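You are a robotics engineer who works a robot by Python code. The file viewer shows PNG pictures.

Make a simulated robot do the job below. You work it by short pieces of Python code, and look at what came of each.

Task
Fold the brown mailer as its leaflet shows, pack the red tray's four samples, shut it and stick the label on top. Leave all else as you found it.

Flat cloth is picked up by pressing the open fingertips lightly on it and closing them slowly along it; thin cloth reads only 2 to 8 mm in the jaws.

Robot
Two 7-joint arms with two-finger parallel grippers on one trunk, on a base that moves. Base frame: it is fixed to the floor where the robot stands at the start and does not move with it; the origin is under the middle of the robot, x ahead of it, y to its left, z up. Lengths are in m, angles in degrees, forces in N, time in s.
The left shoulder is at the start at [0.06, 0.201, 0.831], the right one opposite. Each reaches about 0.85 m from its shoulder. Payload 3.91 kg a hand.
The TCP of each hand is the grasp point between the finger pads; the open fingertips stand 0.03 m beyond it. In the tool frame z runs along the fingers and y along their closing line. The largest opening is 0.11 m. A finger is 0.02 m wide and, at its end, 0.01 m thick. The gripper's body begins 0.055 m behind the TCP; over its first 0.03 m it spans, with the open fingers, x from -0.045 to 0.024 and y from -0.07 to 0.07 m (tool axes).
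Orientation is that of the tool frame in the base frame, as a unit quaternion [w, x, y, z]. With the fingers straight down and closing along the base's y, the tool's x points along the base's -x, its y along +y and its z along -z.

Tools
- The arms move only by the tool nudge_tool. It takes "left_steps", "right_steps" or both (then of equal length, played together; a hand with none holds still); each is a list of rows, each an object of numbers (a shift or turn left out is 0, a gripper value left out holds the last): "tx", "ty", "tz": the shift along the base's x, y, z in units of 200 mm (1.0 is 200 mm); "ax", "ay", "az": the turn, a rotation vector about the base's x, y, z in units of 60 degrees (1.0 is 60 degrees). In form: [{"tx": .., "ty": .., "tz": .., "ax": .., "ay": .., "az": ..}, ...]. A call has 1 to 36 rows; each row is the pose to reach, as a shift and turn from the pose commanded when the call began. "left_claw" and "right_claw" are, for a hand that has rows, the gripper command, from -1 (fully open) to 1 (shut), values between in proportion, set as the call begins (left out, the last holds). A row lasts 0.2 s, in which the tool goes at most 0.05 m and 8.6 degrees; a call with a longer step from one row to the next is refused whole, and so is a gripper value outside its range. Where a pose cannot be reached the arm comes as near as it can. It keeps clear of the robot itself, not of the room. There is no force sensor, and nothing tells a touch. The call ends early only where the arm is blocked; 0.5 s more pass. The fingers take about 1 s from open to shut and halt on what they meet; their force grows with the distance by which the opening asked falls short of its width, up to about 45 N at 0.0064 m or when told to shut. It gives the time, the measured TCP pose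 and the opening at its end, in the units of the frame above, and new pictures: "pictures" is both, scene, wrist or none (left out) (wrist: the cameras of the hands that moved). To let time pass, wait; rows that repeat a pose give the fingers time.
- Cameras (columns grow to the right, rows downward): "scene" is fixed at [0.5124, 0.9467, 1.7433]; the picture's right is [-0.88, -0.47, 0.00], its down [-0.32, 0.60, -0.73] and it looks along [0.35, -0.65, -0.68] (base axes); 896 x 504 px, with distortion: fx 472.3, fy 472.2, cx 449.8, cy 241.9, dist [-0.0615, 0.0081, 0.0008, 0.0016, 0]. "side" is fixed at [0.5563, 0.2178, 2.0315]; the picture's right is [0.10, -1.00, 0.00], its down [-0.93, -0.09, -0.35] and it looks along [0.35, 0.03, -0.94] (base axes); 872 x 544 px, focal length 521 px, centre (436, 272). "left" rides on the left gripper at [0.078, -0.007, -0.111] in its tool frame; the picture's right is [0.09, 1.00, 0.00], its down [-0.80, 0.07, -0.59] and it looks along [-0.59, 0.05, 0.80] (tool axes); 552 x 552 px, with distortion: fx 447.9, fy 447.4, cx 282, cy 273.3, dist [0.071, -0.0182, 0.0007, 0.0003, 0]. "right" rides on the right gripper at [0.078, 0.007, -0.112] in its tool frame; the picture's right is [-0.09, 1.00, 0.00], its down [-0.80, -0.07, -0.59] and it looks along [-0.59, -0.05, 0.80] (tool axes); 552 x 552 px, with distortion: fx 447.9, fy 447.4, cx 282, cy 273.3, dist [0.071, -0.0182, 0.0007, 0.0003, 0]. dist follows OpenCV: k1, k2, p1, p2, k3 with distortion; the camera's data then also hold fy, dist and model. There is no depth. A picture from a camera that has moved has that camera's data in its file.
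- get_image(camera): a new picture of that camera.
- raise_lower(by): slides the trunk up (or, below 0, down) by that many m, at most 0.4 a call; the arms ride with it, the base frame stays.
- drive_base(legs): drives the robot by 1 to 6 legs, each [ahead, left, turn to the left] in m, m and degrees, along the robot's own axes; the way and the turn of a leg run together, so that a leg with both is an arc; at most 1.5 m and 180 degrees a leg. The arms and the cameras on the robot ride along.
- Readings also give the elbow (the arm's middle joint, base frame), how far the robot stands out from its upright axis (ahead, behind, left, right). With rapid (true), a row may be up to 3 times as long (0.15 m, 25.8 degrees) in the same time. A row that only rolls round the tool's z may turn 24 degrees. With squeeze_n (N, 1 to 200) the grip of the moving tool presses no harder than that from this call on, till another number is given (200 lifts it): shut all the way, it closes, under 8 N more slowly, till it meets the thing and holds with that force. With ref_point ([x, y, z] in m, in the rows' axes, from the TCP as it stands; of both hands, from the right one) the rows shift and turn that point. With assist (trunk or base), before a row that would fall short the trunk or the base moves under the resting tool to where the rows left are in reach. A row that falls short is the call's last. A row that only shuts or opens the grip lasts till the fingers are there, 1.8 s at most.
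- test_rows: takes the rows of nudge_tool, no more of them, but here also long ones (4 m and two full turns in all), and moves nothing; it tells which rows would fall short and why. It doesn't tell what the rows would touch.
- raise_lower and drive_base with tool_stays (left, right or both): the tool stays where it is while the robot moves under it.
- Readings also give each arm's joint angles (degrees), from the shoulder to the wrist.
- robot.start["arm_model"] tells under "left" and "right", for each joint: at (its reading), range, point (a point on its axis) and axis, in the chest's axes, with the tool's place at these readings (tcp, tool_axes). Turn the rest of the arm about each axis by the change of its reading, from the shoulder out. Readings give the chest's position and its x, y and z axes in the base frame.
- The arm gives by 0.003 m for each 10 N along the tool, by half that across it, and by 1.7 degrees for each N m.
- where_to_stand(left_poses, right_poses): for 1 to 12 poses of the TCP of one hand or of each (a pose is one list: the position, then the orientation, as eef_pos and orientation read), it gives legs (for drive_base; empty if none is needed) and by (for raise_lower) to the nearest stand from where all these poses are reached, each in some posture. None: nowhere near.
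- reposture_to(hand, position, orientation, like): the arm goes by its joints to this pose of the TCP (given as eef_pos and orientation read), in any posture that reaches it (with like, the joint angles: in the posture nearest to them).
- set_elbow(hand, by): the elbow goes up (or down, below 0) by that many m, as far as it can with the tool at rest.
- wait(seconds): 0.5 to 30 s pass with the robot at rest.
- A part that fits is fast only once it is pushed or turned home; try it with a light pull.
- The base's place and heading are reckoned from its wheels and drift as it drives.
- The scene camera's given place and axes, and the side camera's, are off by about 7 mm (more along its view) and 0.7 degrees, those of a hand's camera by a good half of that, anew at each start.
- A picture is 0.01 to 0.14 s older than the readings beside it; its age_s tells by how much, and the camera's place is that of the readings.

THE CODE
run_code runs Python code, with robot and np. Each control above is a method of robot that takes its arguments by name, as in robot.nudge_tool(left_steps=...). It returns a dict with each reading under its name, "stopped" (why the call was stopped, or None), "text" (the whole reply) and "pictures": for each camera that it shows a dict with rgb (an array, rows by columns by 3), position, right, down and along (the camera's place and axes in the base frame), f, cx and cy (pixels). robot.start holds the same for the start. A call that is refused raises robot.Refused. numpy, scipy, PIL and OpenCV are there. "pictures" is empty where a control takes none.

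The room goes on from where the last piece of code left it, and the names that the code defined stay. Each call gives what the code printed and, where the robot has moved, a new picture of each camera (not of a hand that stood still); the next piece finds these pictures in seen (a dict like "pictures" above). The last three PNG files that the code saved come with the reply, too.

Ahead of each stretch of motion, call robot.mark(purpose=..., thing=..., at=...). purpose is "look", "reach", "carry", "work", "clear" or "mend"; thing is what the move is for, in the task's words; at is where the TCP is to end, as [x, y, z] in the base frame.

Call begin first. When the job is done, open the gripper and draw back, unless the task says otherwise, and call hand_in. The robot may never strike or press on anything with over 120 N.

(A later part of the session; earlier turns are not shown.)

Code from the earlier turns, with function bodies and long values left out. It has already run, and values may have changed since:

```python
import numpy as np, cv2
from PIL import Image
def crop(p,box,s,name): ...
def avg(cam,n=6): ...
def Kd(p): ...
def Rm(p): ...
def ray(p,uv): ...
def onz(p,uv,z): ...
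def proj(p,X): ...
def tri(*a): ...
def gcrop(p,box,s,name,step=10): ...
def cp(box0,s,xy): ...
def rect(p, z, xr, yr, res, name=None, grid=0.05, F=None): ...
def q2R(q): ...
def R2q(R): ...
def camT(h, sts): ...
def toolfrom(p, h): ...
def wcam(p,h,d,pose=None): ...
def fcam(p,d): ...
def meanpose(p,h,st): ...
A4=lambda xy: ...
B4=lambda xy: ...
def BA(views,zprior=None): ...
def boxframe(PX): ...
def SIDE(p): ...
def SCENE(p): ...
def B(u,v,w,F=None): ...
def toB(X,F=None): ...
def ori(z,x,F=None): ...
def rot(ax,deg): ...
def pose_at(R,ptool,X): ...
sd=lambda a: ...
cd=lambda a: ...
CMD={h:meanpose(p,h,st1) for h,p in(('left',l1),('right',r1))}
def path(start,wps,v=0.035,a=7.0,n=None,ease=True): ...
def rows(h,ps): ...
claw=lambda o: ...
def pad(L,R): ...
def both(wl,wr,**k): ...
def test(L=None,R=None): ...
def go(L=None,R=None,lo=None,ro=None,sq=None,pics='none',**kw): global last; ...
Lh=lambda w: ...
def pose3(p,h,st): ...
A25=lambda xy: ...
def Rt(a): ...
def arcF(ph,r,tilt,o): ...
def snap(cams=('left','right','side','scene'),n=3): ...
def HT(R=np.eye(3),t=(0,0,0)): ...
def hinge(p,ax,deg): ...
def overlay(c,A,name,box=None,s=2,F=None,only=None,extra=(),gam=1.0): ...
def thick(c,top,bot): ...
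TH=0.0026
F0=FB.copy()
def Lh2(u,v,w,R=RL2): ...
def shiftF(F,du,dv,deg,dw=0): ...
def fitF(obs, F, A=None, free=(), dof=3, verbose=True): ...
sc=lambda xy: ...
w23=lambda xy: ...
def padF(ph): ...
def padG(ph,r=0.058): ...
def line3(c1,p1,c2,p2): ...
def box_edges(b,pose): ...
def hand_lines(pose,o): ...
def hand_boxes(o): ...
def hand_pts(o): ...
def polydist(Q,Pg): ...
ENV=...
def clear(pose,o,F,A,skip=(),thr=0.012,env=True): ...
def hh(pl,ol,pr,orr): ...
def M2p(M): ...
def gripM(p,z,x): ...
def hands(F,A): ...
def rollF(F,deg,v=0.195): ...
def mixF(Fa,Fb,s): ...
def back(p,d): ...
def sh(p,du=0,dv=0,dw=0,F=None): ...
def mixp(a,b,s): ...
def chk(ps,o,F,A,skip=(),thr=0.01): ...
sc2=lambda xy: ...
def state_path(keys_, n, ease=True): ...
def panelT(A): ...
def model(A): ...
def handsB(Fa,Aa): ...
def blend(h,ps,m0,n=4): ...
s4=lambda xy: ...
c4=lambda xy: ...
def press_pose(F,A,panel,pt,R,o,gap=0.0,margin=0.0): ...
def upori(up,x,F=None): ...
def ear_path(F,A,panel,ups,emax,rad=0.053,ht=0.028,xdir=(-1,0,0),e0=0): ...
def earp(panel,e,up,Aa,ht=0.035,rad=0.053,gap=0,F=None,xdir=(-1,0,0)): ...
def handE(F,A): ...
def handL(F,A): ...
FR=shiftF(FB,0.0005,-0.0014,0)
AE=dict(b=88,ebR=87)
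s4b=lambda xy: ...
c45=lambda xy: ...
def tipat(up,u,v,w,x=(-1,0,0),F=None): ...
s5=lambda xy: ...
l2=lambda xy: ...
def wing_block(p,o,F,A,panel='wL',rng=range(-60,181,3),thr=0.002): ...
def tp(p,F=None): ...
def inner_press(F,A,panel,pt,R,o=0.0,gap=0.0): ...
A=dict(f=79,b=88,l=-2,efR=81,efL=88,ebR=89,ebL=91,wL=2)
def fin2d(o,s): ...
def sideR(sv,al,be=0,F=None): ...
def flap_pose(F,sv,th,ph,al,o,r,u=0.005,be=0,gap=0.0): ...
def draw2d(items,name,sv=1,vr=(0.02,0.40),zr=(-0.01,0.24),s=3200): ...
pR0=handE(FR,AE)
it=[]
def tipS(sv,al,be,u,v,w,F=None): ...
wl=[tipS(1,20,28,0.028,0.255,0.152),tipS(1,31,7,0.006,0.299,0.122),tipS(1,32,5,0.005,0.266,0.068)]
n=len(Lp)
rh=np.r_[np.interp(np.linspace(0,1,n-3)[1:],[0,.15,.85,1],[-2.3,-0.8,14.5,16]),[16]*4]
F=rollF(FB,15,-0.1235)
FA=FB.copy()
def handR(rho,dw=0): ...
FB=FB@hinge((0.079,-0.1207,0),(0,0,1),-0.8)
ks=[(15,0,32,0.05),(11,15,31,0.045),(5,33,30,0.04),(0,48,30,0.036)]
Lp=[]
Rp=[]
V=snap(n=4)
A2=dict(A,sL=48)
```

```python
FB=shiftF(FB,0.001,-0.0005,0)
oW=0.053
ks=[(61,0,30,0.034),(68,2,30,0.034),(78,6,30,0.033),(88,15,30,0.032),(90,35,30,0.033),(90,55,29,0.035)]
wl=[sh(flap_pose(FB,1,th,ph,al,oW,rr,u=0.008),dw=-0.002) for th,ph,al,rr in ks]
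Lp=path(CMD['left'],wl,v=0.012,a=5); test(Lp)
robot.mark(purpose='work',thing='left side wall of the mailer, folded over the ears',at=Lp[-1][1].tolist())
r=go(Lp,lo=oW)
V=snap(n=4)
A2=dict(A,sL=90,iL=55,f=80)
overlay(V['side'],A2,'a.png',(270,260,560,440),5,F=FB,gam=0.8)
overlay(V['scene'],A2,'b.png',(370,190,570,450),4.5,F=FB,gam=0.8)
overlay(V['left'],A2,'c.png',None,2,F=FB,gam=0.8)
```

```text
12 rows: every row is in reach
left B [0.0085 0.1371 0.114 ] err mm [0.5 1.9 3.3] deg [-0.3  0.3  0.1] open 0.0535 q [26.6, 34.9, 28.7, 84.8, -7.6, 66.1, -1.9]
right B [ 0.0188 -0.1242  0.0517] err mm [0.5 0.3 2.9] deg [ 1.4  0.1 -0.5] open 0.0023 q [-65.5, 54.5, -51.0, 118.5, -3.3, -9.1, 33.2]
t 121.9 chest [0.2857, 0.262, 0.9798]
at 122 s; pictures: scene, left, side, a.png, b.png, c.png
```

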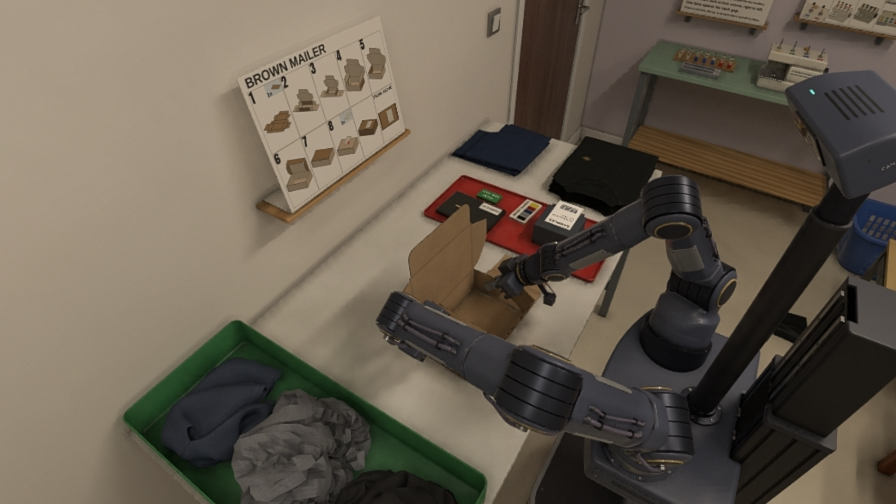

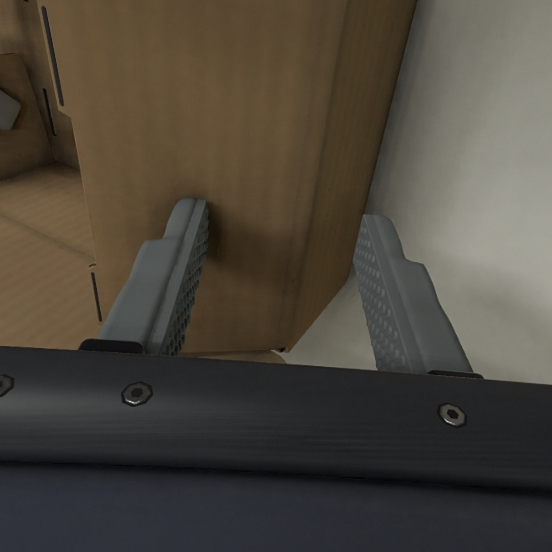

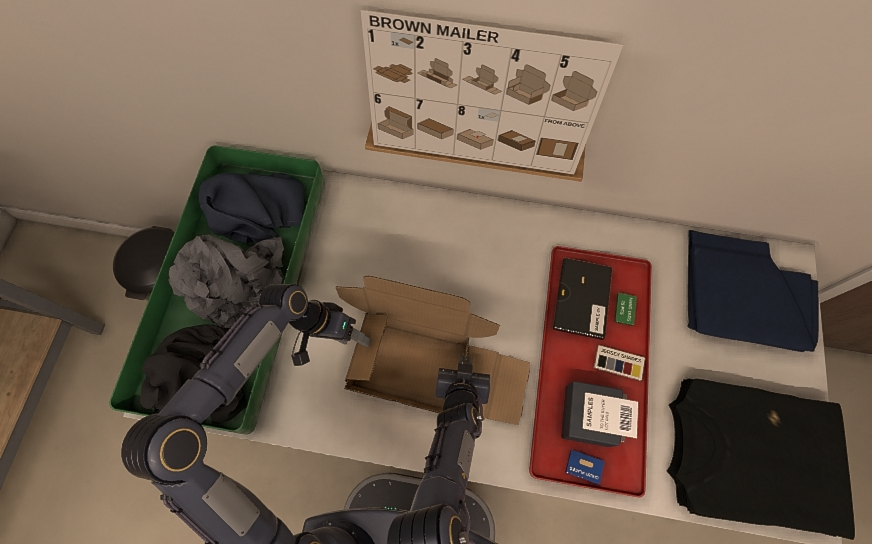

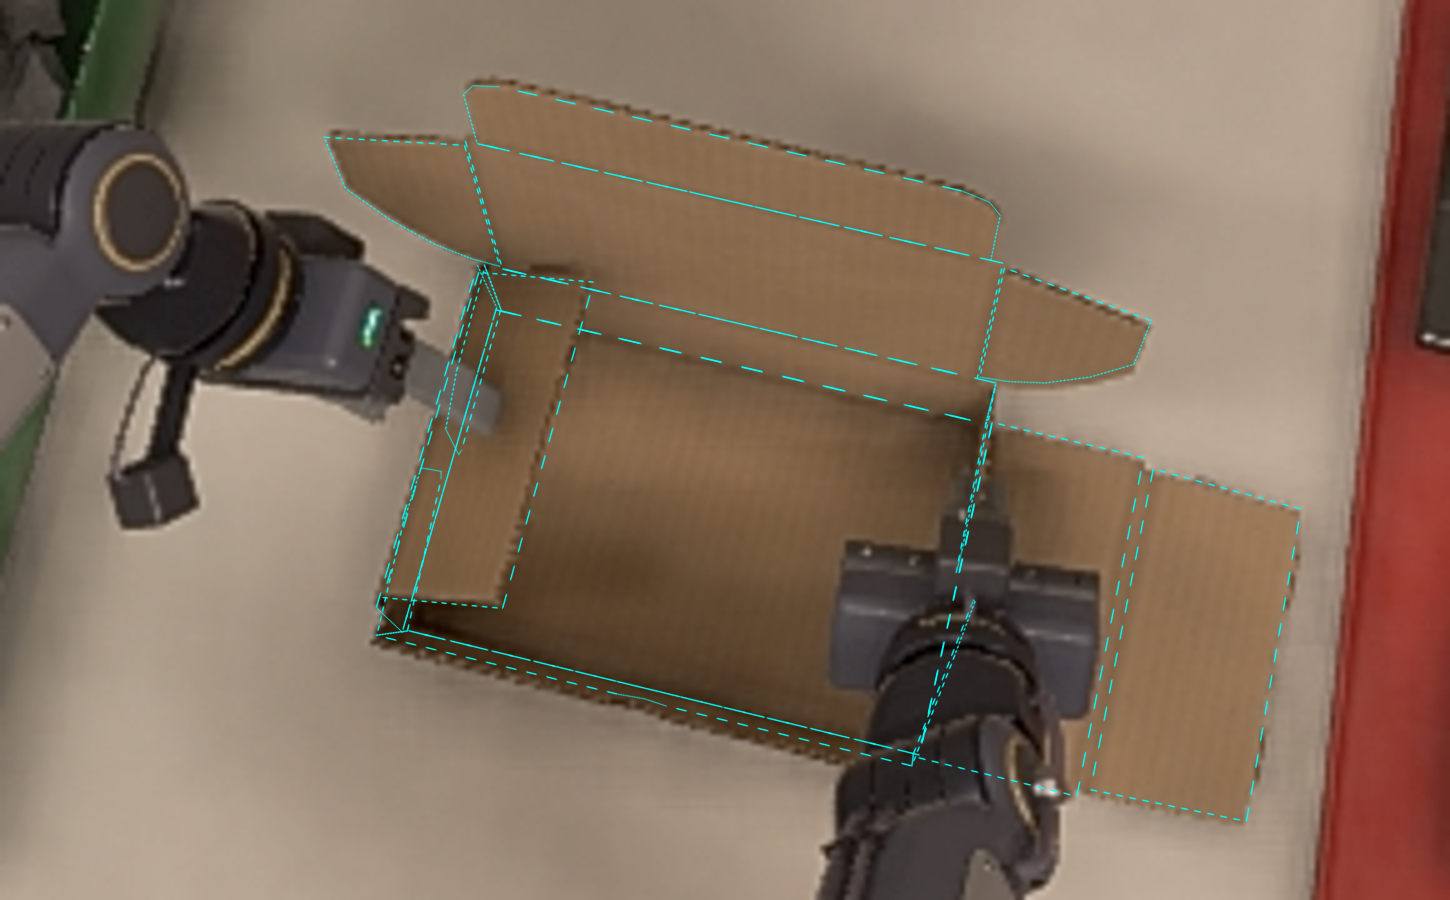

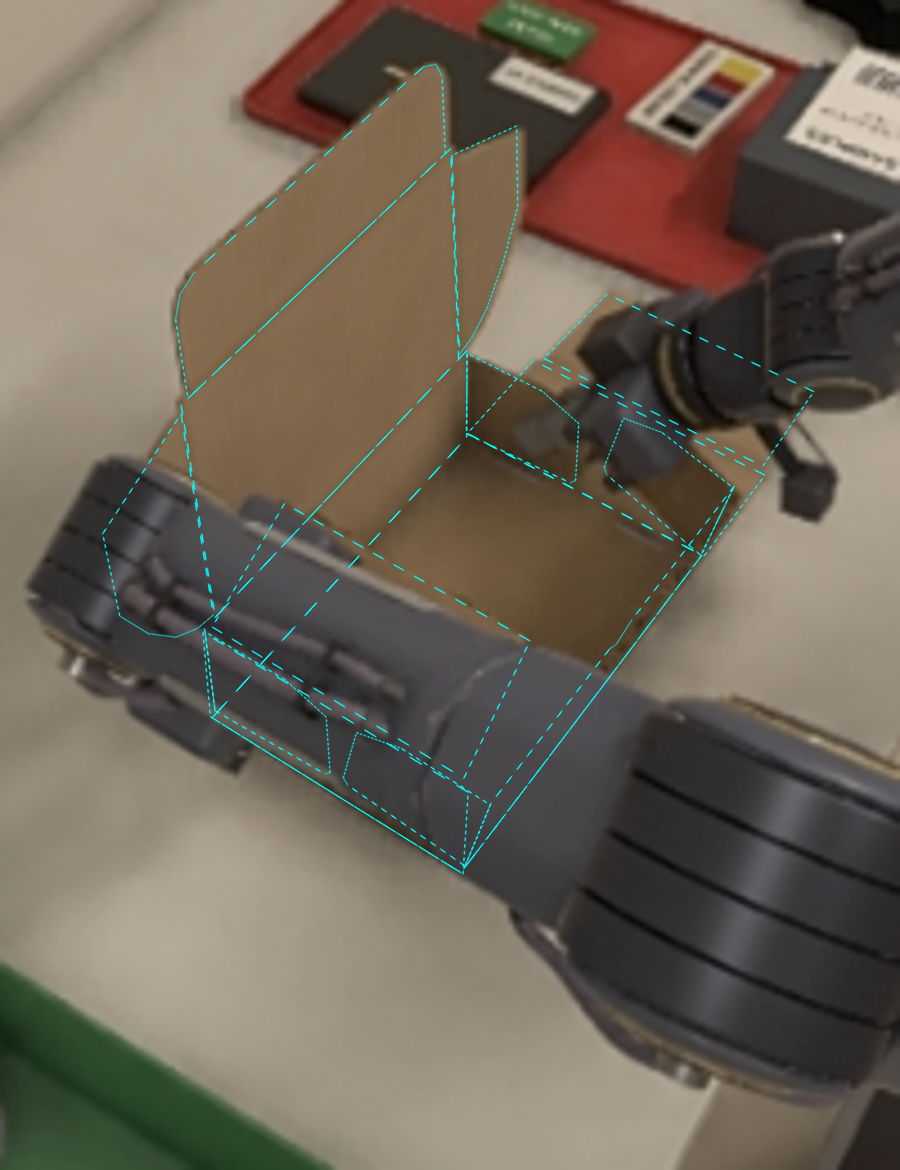

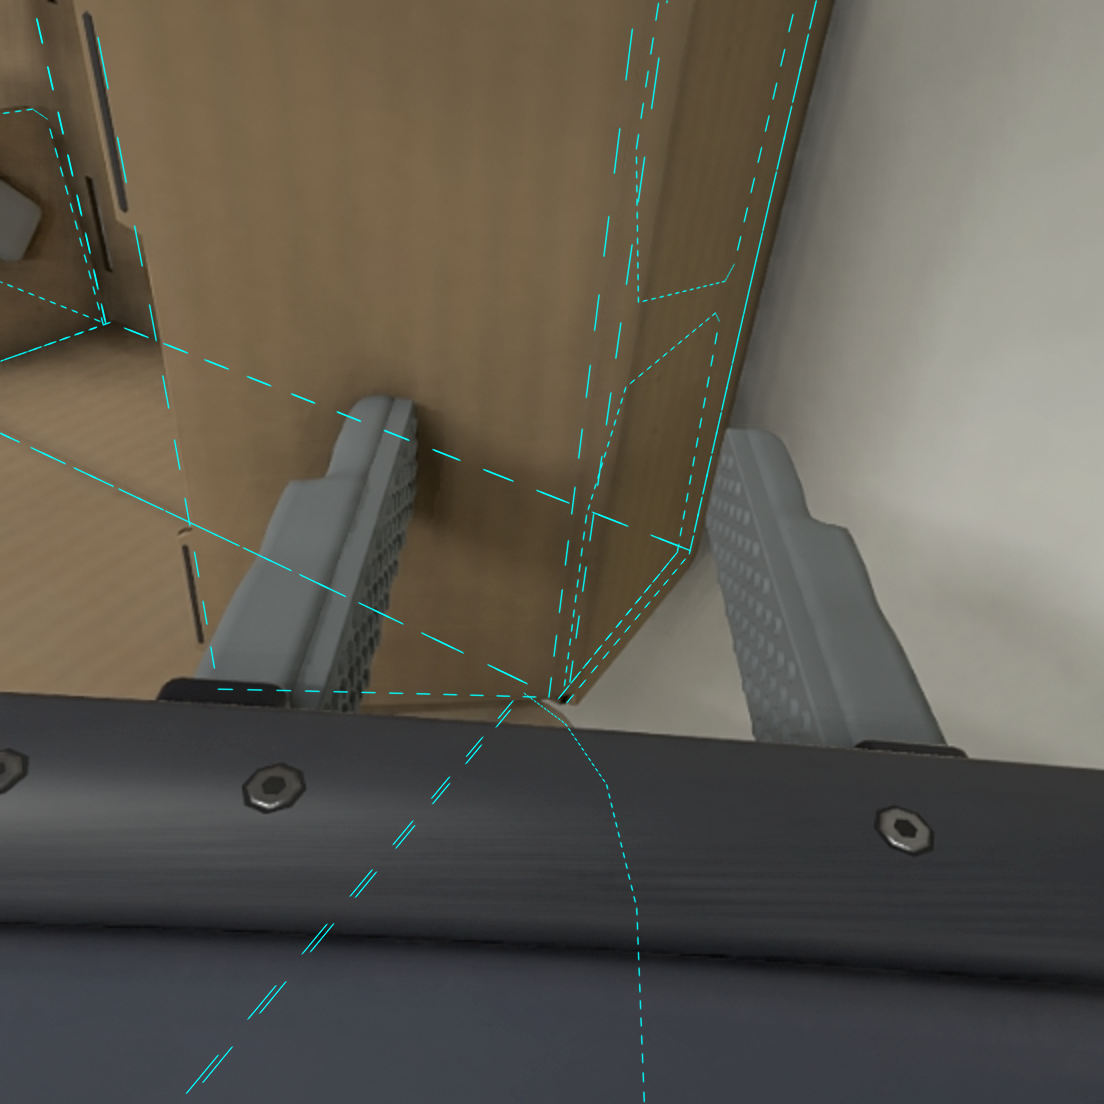

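```python
ks=[(90,73,28,0.037),(90,90,25,0.039),(90,107,20,0.042),(90,124,13,0.047)]
wl=[sh(flap_pose(FB,1,th,ph,al,oW,rr,u=0.004),dw=-0.002) for th,ph,al,rr in ks]
for p in wl: print(tp(p),toB(p[1]+p[0]@np.array([0,oW/2,0.03])))
Lp=path(CMD['left'],wl,v=0.009,a=4); test(Lp)
r=go(Lp)
V=snap(('left','side'),n=4)
A2=dict(A,sL=90,iL=124,f=81)
overlay(V['side'],A2,'a.png',(270,260,560,440),5,F=FB,gam=0.8)
overlay(V['left'],A2,'c.png',None,2,F=FB,gam=0.8)
```

```text
[0.004  0.1126 0.0762] [0.004  0.136  0.0638]
[0.004  0.1078 0.0673] [0.004  0.1318 0.0561]
[0.004  0.1055 0.0572] [0.004  0.1304 0.0481]
[0.004  0.1057 0.0456] [0.004  0.1315 0.0396]
8 rows: every row is in reach
left B [0.004  0.1162 0.0922] err mm [ 0.   3.7 17.4] deg [-1.7 -0.6 -0. ] open 0.0534 q [14.6, 34.4, 21.6, 89.8, -20.2, 60.1, 10.5]
right B [ 0.0182 -0.1249  0.051 ] err mm [-0.1 -0.3  2.2] deg [ 1.4  0.1 -0.5] open 0.0023 q [-65.1, 54.6, -50.7, 118.3, -3.4, -9.0, 33.2]
t 123.9 chest [0.2838, 0.2629, 0.9798]
at 124 s; pictures: scene, left, side, a.png, c.png
```

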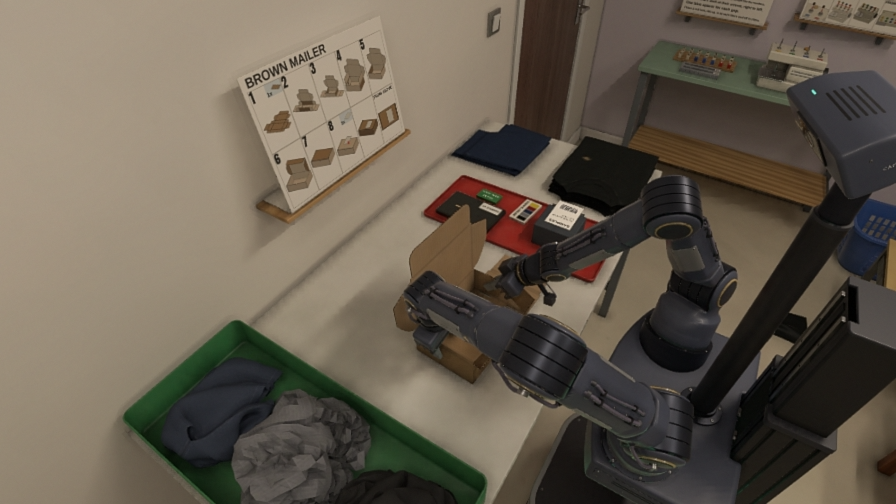

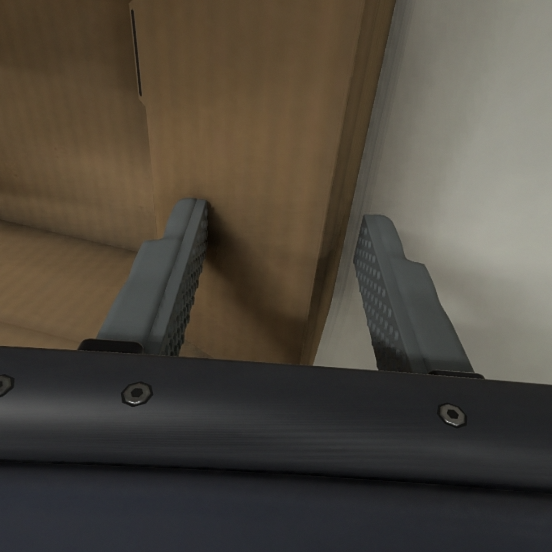

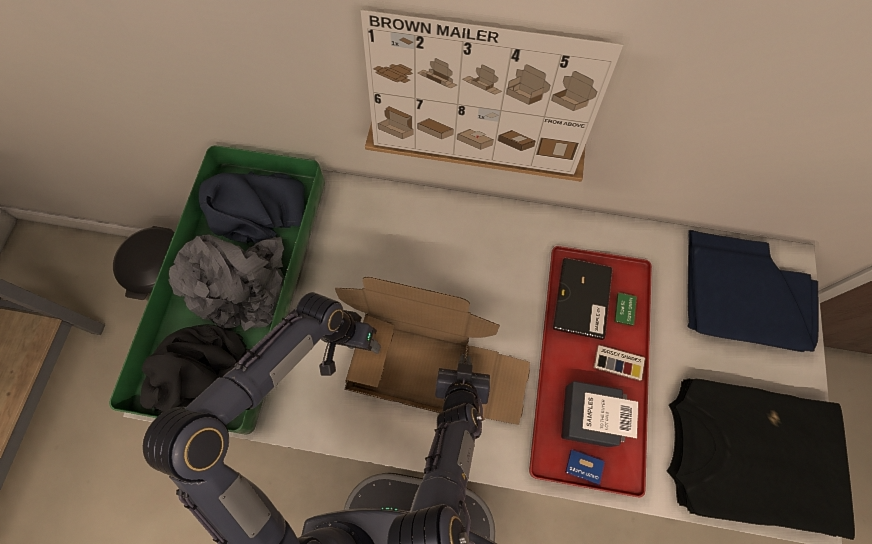

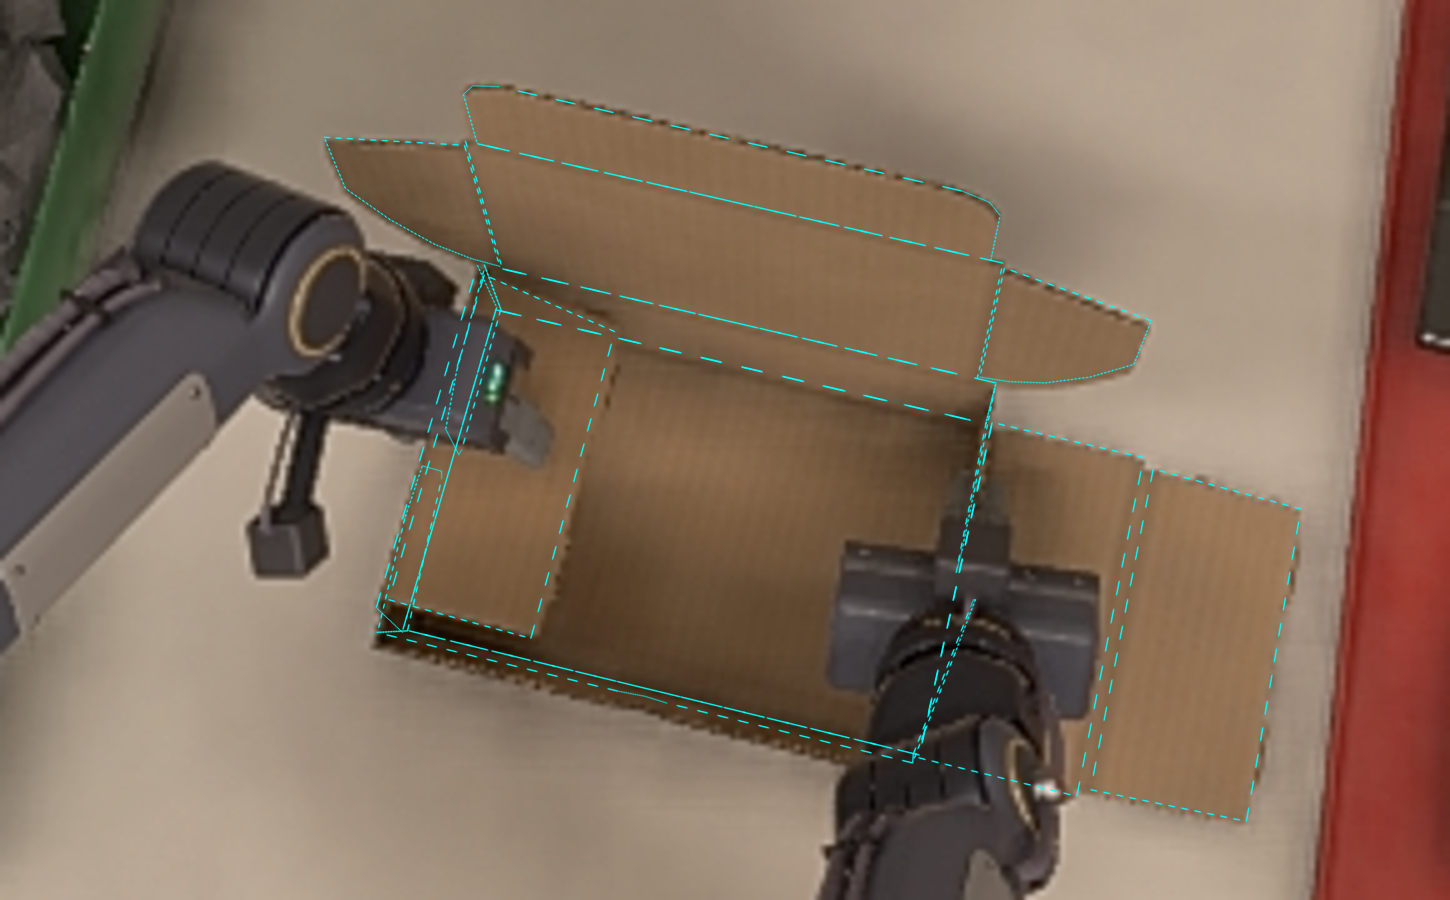

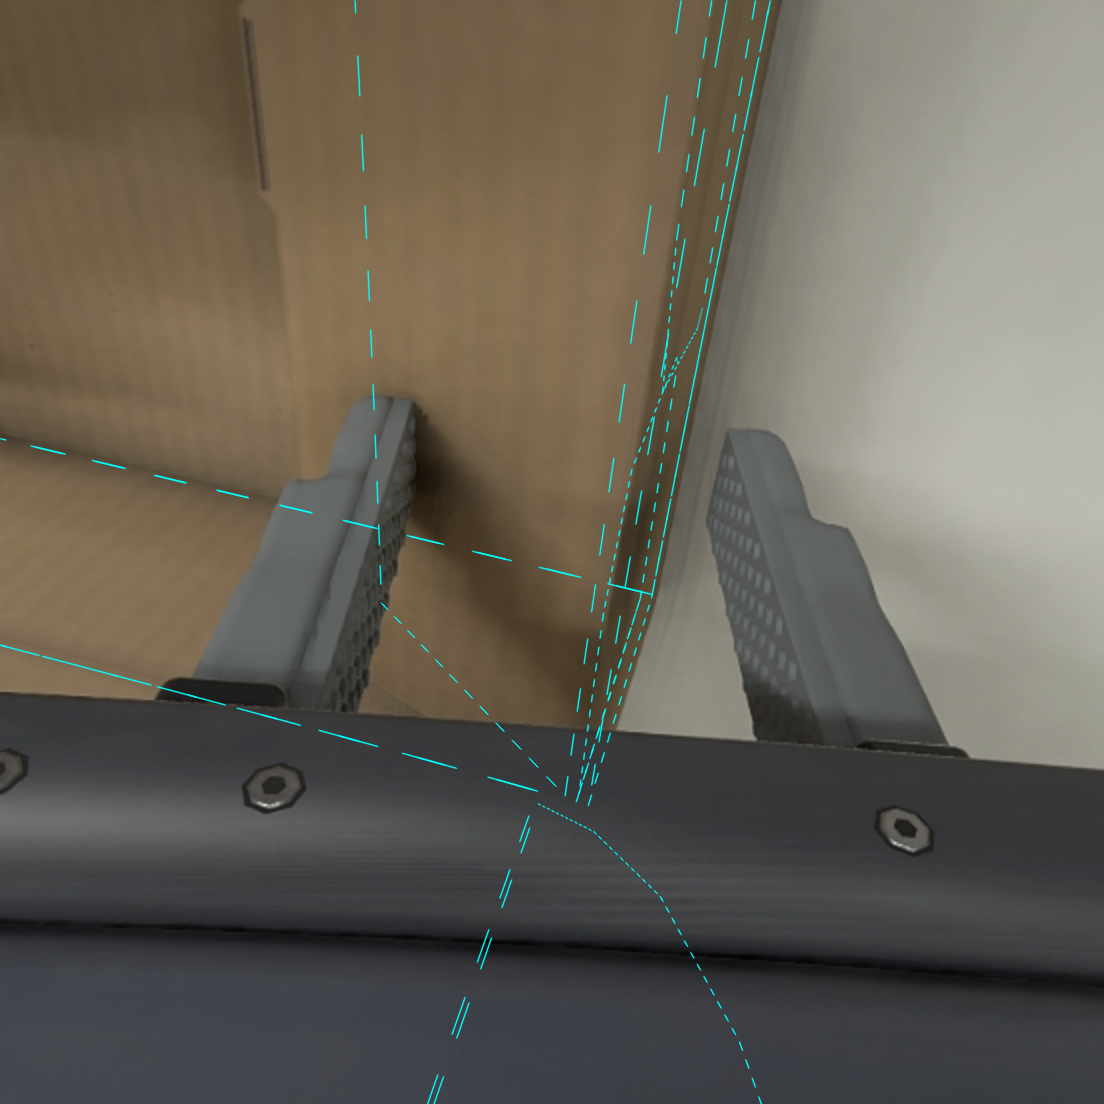

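```python
V=snap(n=8)
A2=dict(A,sL=90,iL=103,f=78)
a=overlay(V['scene'],None,None,(400,320,520,400),9,F=FB,gam=0.7); b=overlay(V['scene'],A2,None,(400,320,520,400),9,F=FB,gam=0.7)
Image.fromarray(np.vstack([a,b])).save('a.png')
a=overlay(V['side'],None,None,(335,345,405,405),12,F=FB,gam=0.55); b=overlay(V['side'],A2,None,(335,345,405,405),12,F=FB,gam=0.55)
Image.fromarray(np.hstack([a,b])).save('b.png')
overlay(V['right'],dict(A2,efR=72,ebR=83),'c.png',None,2,F=FB,gam=0.6)
print(last['text'])
```

```text
time: 123.9
left_eef_pos: [0.7994, 0.414, 0.8932]
left_orientation: [-0.003, 0.067, 0.99, -0.128]
left_opening: 0.0534
left_joint angles: [14.6, 34.4, 21.6, 89.8, -20.2, 60.1, 10.5]
left_elbow: [0.5511, 0.5882, 1.2261]
right_eef_pos: [0.7814, 0.1732, 0.852]
right_orientation: [0.373, 0.013, 0.928, -0.013]
right_opening: 0.0023
right_joint angles: [-65.1, 54.6, -50.7, 118.3, -3.4, -9.0, 33.2]
right_elbow: [0.4568, 0.2175, 1.2508]
left joints allow a turn about the tool's z of: [210.0, -210.0]
trunk travel left (down, up): [-0.424, 0.166]
robot x, y, heading: [0.2843, 0.2603, -3.9]
stands out: [0.554, 0.287, 0.418, 0.294]
chest position: [0.2838, 0.2629, 0.9798]
chest axes: [[0.9975, -0.0708, 0.0001], [0.0708, 0.9975, -0.0009], [0.0, 0.0009, 1.0]]
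at 124 s; pictures: a.png, b.png, c.png
```

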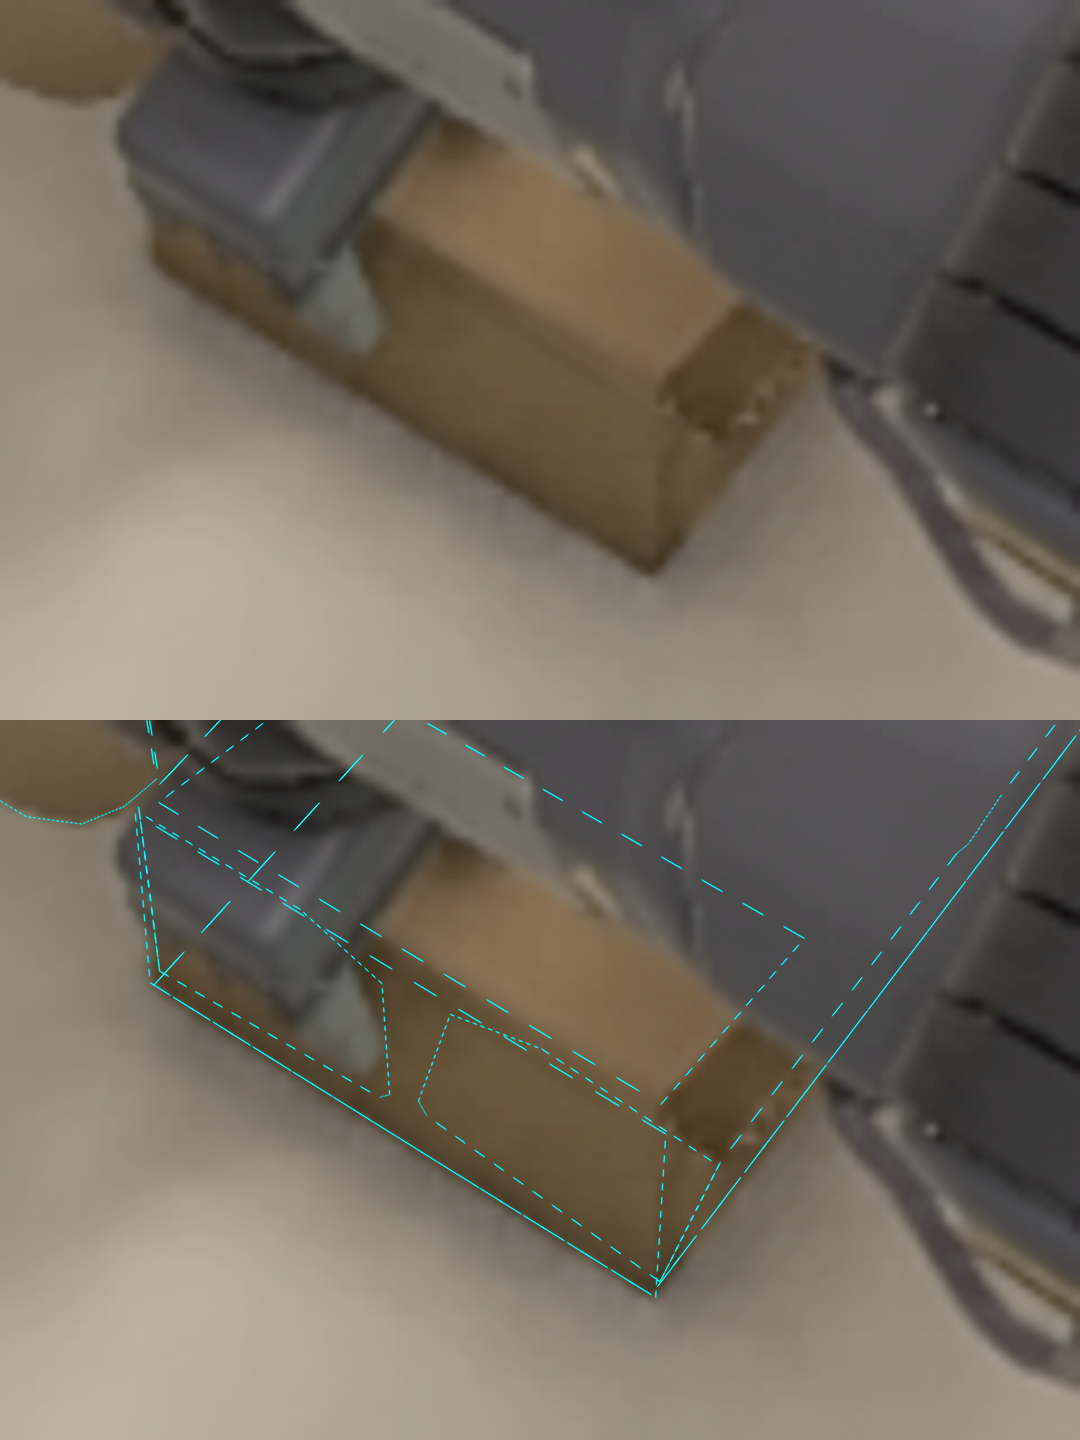

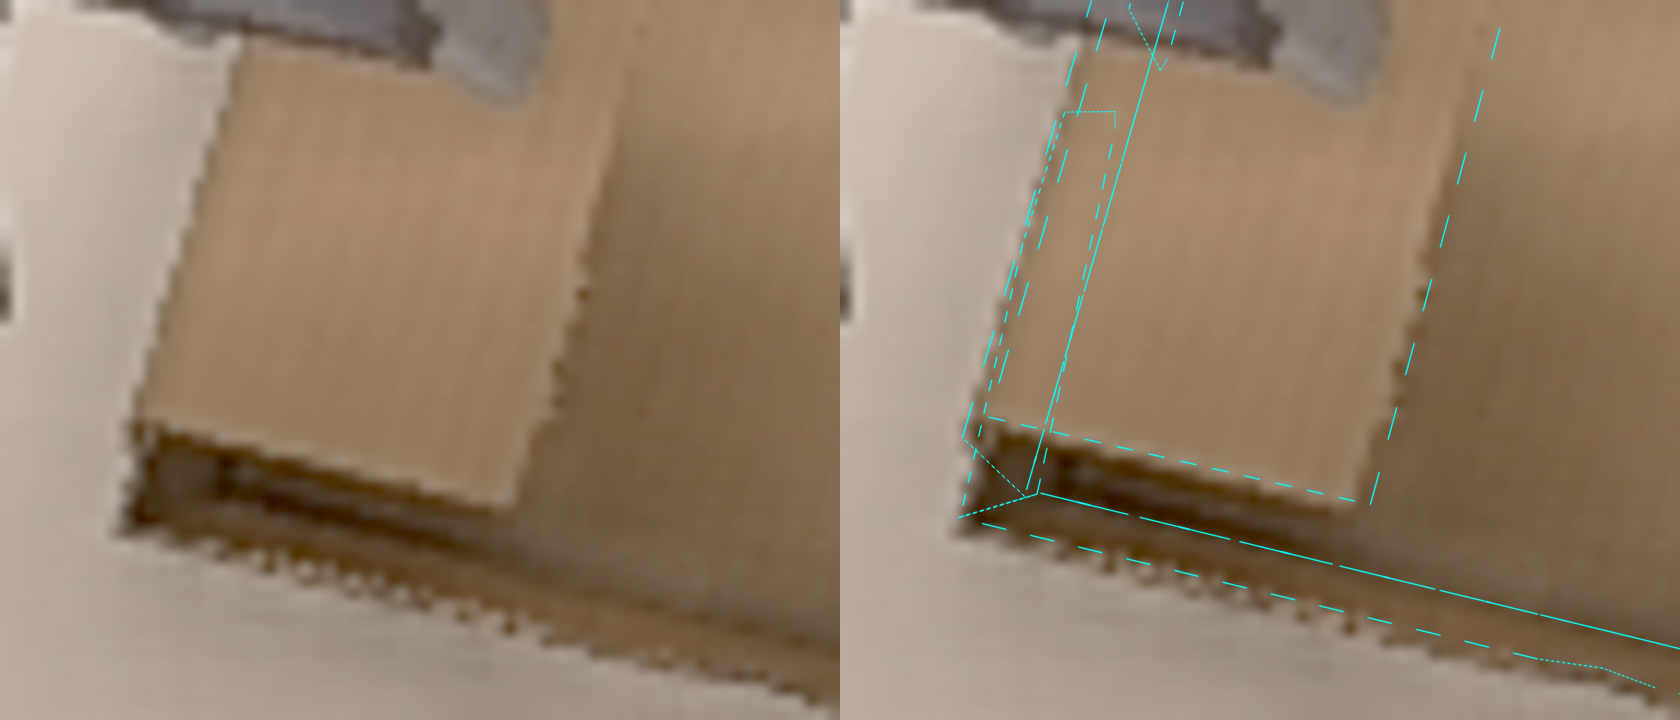

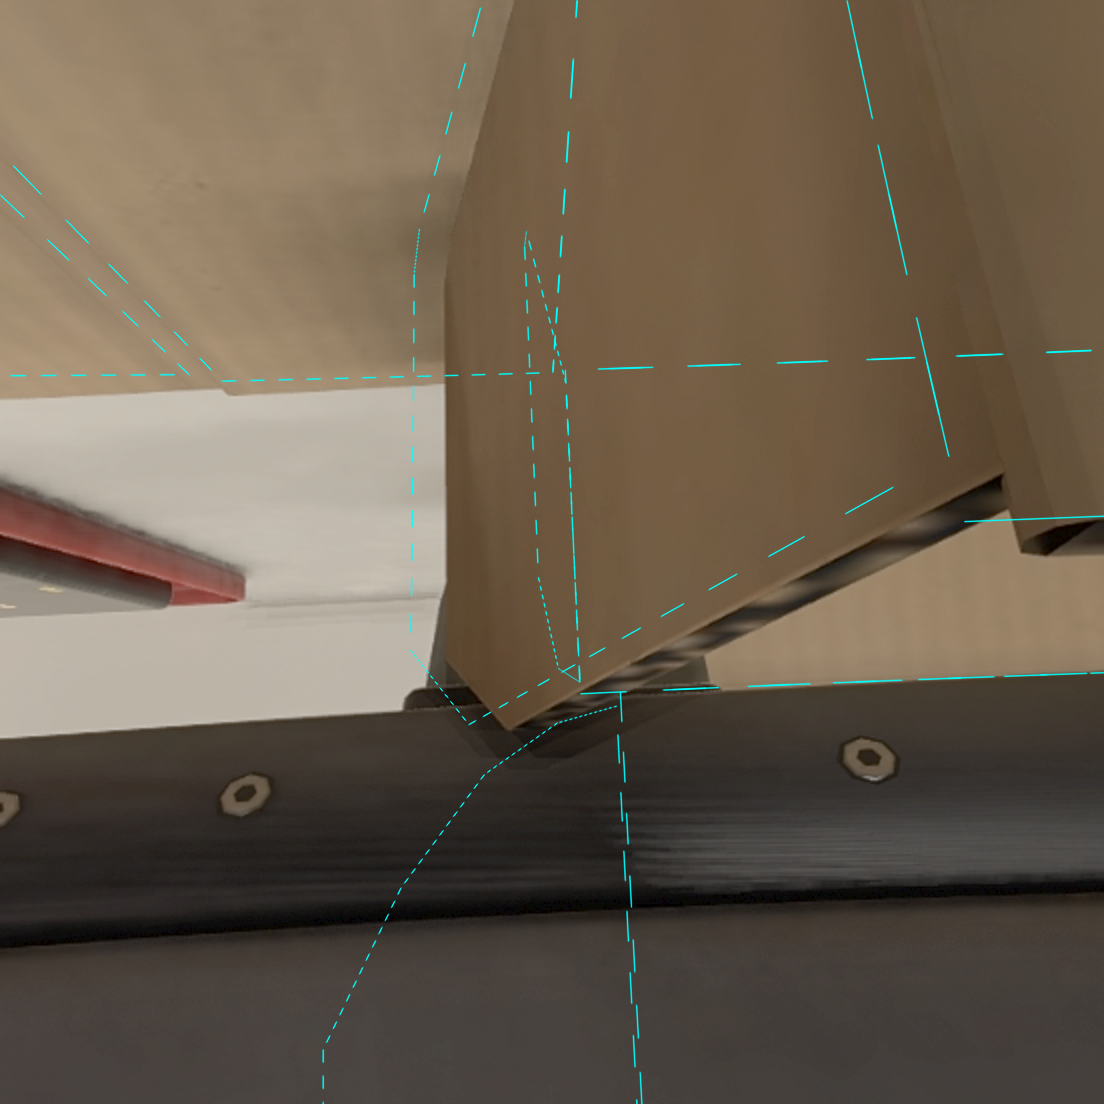

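```python
def q2p(h): return (q2R(last[h+'_orientation']),np.array(last[h+'_eef_pos']))
pRc=CMD['right']
def yawR(p,deg,F=None,pt=(0.079,-0.1207,0),ax=(0,0,1)):
    F=FB if F is None else F; return M2p(F@hinge(pt,ax,deg)@np.linalg.inv(F)@HT(*p))
pa=q2p('right'); print(tp(pa), (pa[0][:,1]@FB[:3,:3]))
for d in(0,-10,-15,-20,-25,-30,-35):
    p=yawR(pa,d); out=[]
    for f in(78,81,84,87,90):
        c=clear(p,0.003,FB,dict(A,f=f,efR=84,ebR=83-d),thr=0.02,env=False); out.append((f,{k:v for k,v in c.items() if k in('cam/f','camarm/f','body/efR')}))
    print(d,out,hh(CMD['left'],oW,p,0.003))
a=overlay(V['scene'],A2,None,(490,250,570,320),12,F=FB,gam=0.6,extra=hand_lines(pa,0.003),only=('f','efR','ebR'))
Image.fromarray(a).save('a.png')
overlay(V['side'],None,'b.png',(300,300,400,400),9,F=FB,gam=0.6,extra=hand_lines(q2p('left'),oW))
```

```text
[ 0.0389 -0.1231  0.0294] [-0.0992  0.995  -0.0144]
0 [(78, {'body/efR': 1, 'cam/f': 9}), (81, {'body/efR': 1, 'cam/f': 12}), (84, {'body/efR': 2, 'cam/f': 15}), (87, {'body/efR': 5, 'cam/f': 18}), (90, {'body/efR': 7})] 140
-10 [(78, {'body/efR': 0, 'cam/f': 7}), (81, {'body/efR': 1, 'cam/f': 9}), (84, {'body/efR': 3, 'cam/f': 12}), (87, {'body/efR': 5, 'cam/f': 15}), (90, {'body/efR': 7, 'cam/f': 18})] 120
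-15 [(78, {'body/efR': 0, 'cam/f': 4, 'camarm/f': 18}), (81, {'body/efR': 1, 'cam/f': 7}), (84, {'body/efR': 3, 'cam/f': 8}), (87, {'body/efR': 5, 'cam/f': 11}), (90, {'body/efR': 7, 'cam/f': 15})] 110
-20 [(78, {'body/efR': 0, 'cam/f': 1, 'camarm/f': 15}), (81, {'body/efR': 1, 'cam/f': 3, 'camarm/f': 17}), (84, {'body/efR': 3, 'cam/f': 5, 'camarm/f': 19}), (87, {'body/efR': 5, 'cam/f': 7}), (90, {'body/efR': 7, 'cam/f': 10})] 100
-25 [(78, {'body/efR': 0, 'cam/f': 0, 'camarm/f': 11}), (81, {'body/efR': 2, 'cam/f': 0, 'camarm/f': 13}), (84, {'body/efR': 4, 'cam/f': 1, 'camarm/f': 15}), (87, {'body/efR': 5, 'cam/f': 3, 'camarm/f': 17}), (90, {'body/efR': 7, 'cam/f': 5, 'camarm/f': 20})] 89
-30 [(78, {'body/efR': 2, 'cam/f': 0, 'camarm/f': 8}), (81, {'body/efR': 3, 'cam/f': 0, 'camarm/f': 8}), (84, {'body/efR': 4, 'cam/f': 0, 'camarm/f': 10}), (87, {'body/efR': 6, 'cam/f': 0, 'camarm/f': 12}), (90, {'body/efR': 7, 'cam/f': 1, 'camarm/f': 15})] 79
-35 [(78, {'body/efR': 12, 'cam/f': 0, 'camarm/f': 8}), (81, {'body/efR': 13, 'cam/f': 0, 'camarm/f': 7}), (84, {'body/efR': 13, 'cam/f': 0, 'camarm/f': 7}), (87, {'body/efR': 13, 'cam/f': 0, 'camarm/f': 7}), (90, {'body/efR': 13, 'cam/f': 0, 'camarm/f': 8})] 71
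at 124 s; pictures: a.png, b.png
```

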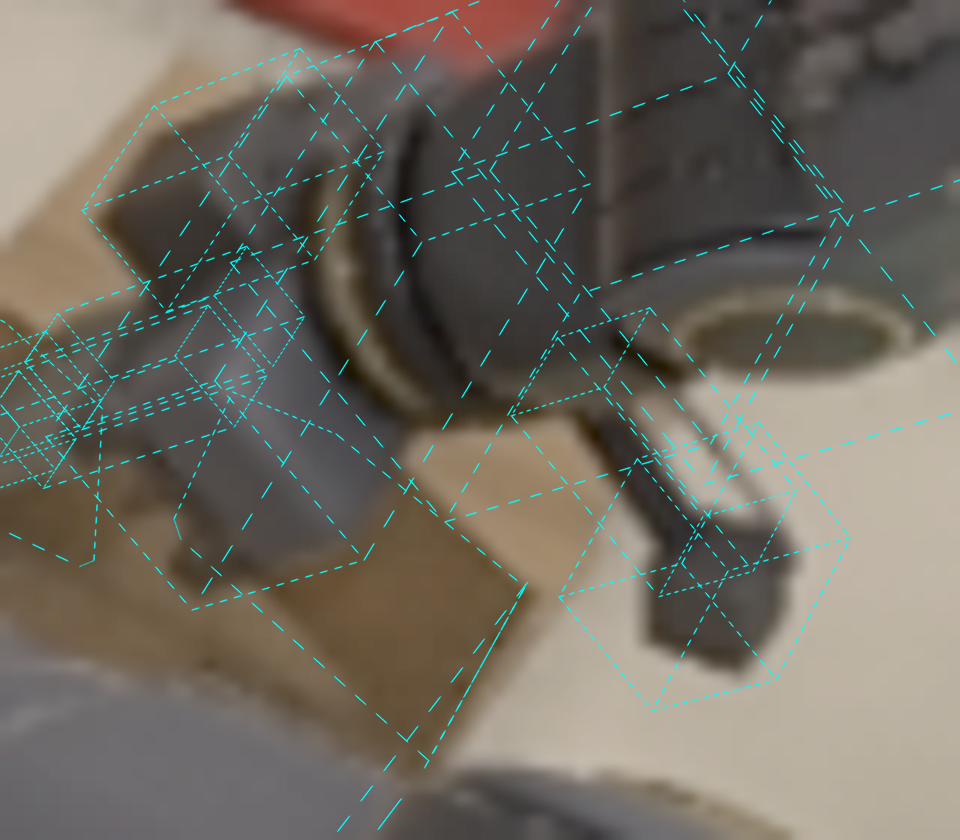

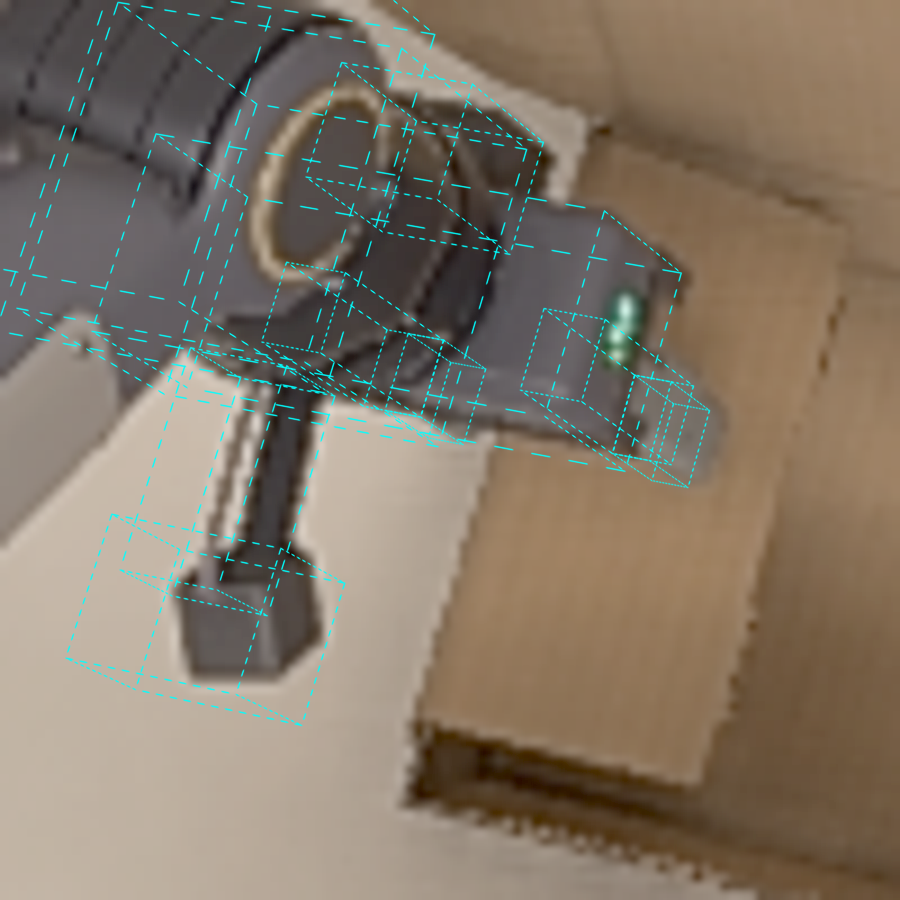

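```python
ks=[(90,85,22,0.040),(88,58,27,0.036),(74,50,26,0.036),(58,48,23,0.037),(44,46,20,0.04)]
wl=[sh(flap_pose(FB,1,th,ph,al,oW,rr,u=0.004),dw=-0.001) for th,ph,al,rr in ks]
Arest=dict(A,sL=44,iL=48,f=78)
pf=lambda f,gap=0: press_pose(FB,dict(A,f=f),'f',(-0.079-0.056,0.035),sideR(1,0,22),oW,gap)
w2=[tipS(1,16,8,-0.045,0.228,0.088),tipS(1,10,16,-0.112,0.205,0.085),tipS(1,4,21,-0.128,0.12,0.072),pf(78,0.012)]
La=path(CMD['left'],wl,v=0.016,a=5,ease=False); Lb=path(La[-1],w2,v=0.035,a=6,ease=False); Lc=path(Lb[-1],[pf(78),pf(89)],v=0.008,ease=False)
Lp=La+Lb+Lc; test(Lp)
for p in wl: print(tp(p))
for p in Lb+Lc: print(tp(p),clear(p,oW,FB,Arest,thr=0.015),hh(p,oW,CMD['right'],0.003))
```

```text
21 rows: every row is in reach
[0.004  0.1083 0.0729]
[0.004  0.1227 0.0865]
[0.004  0.154  0.0939]
[0.004  0.1863 0.0915]
[0.004  0.2144 0.0841]
[-0.0276  0.2268  0.0874] {'tipm/iL': 12} 260
[-0.0596  0.2257  0.0878] {'tipm/iL': 10, 'finm/iL': 12} 261
[-0.0946  0.2148  0.0864] {'tipm/iL': 10} 253
[-0.1156  0.2007  0.0843] {} 241
[-0.1262  0.1703  0.0802] {} 212
[-0.1292  0.132   0.0743] {} 174
[-0.125   0.0994  0.0669] {} 141
[-0.1199  0.0673  0.0569] {} 108
[-0.1135  0.035   0.0449] {'tipp/f': 12, 'tipm/f': 12} 73
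[-0.1061  0.035   0.0463] {'tipp/f': 4, 'finp/f': 11, 'tipm/f': 4, 'finm/f': 12} 70
[-0.0989  0.035   0.0483] {'tipp/f': 0, 'finp/f': 8, 'tipm/f': 0, 'finm/f': 8} 68
[-0.0918  0.035   0.0511] {'tipp/f': 0, 'finp/f': 8, 'tipm/f': 0, 'finm/f': 8} 65
at 124 s; pictures: scene, side
```

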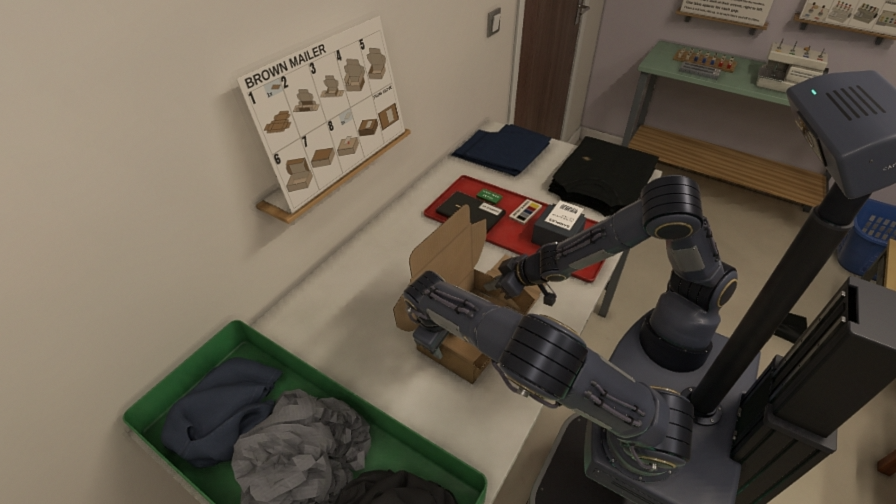

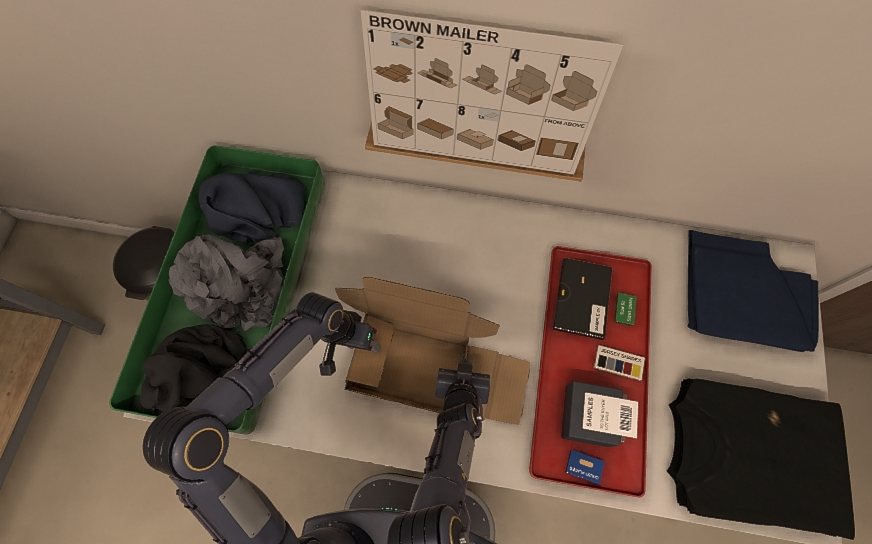

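```python
robot.mark(purpose='mend',thing='front wall of the mailer, pushed upright so its ear fits under the side wall',at=Lp[-1][1].tolist())
r=go(Lp)
V=snap(n=5)
A2=dict(A,sL=44,iL=48,f=88)
overlay(V['side'],A2,'a.png',(270,260,560,440),5,F=FB,gam=0.8)
overlay(V['scene'],A2,'b.png',(370,190,570,450),4.5,F=FB,gam=0.8)
a=overlay(V['left'],A2,None,None,1.6,F=FB,gam=0.8); b=overlay(V['right'],dict(A2,efR=80,ebR=83),None,None,1.6,F=FB,gam=0.65); Image.fromarray(np.hstack([a,b])).save('c.png')
```

```text
left B [-0.1037  0.0355  0.0818] err mm [-0.6  0.5  2.9] deg [-0.1  0.2  0.1] open 0.0534 q [7.2, 21.6, 35.2, 128.7, -67.4, 40.9, 73.4]
right B [ 0.0185 -0.1244  0.0506] err mm [0.2 0.1 1.8] deg [ 1.5 -0.4 -0.3] open 0.002 q [-65.6, 54.6, -51.0, 118.6, -3.3, -9.5, 33.2]
t 129.1 chest [0.2844, 0.2616, 0.9796]
at 129 s; pictures: scene, left, side, a.png, b.png, c.png
```

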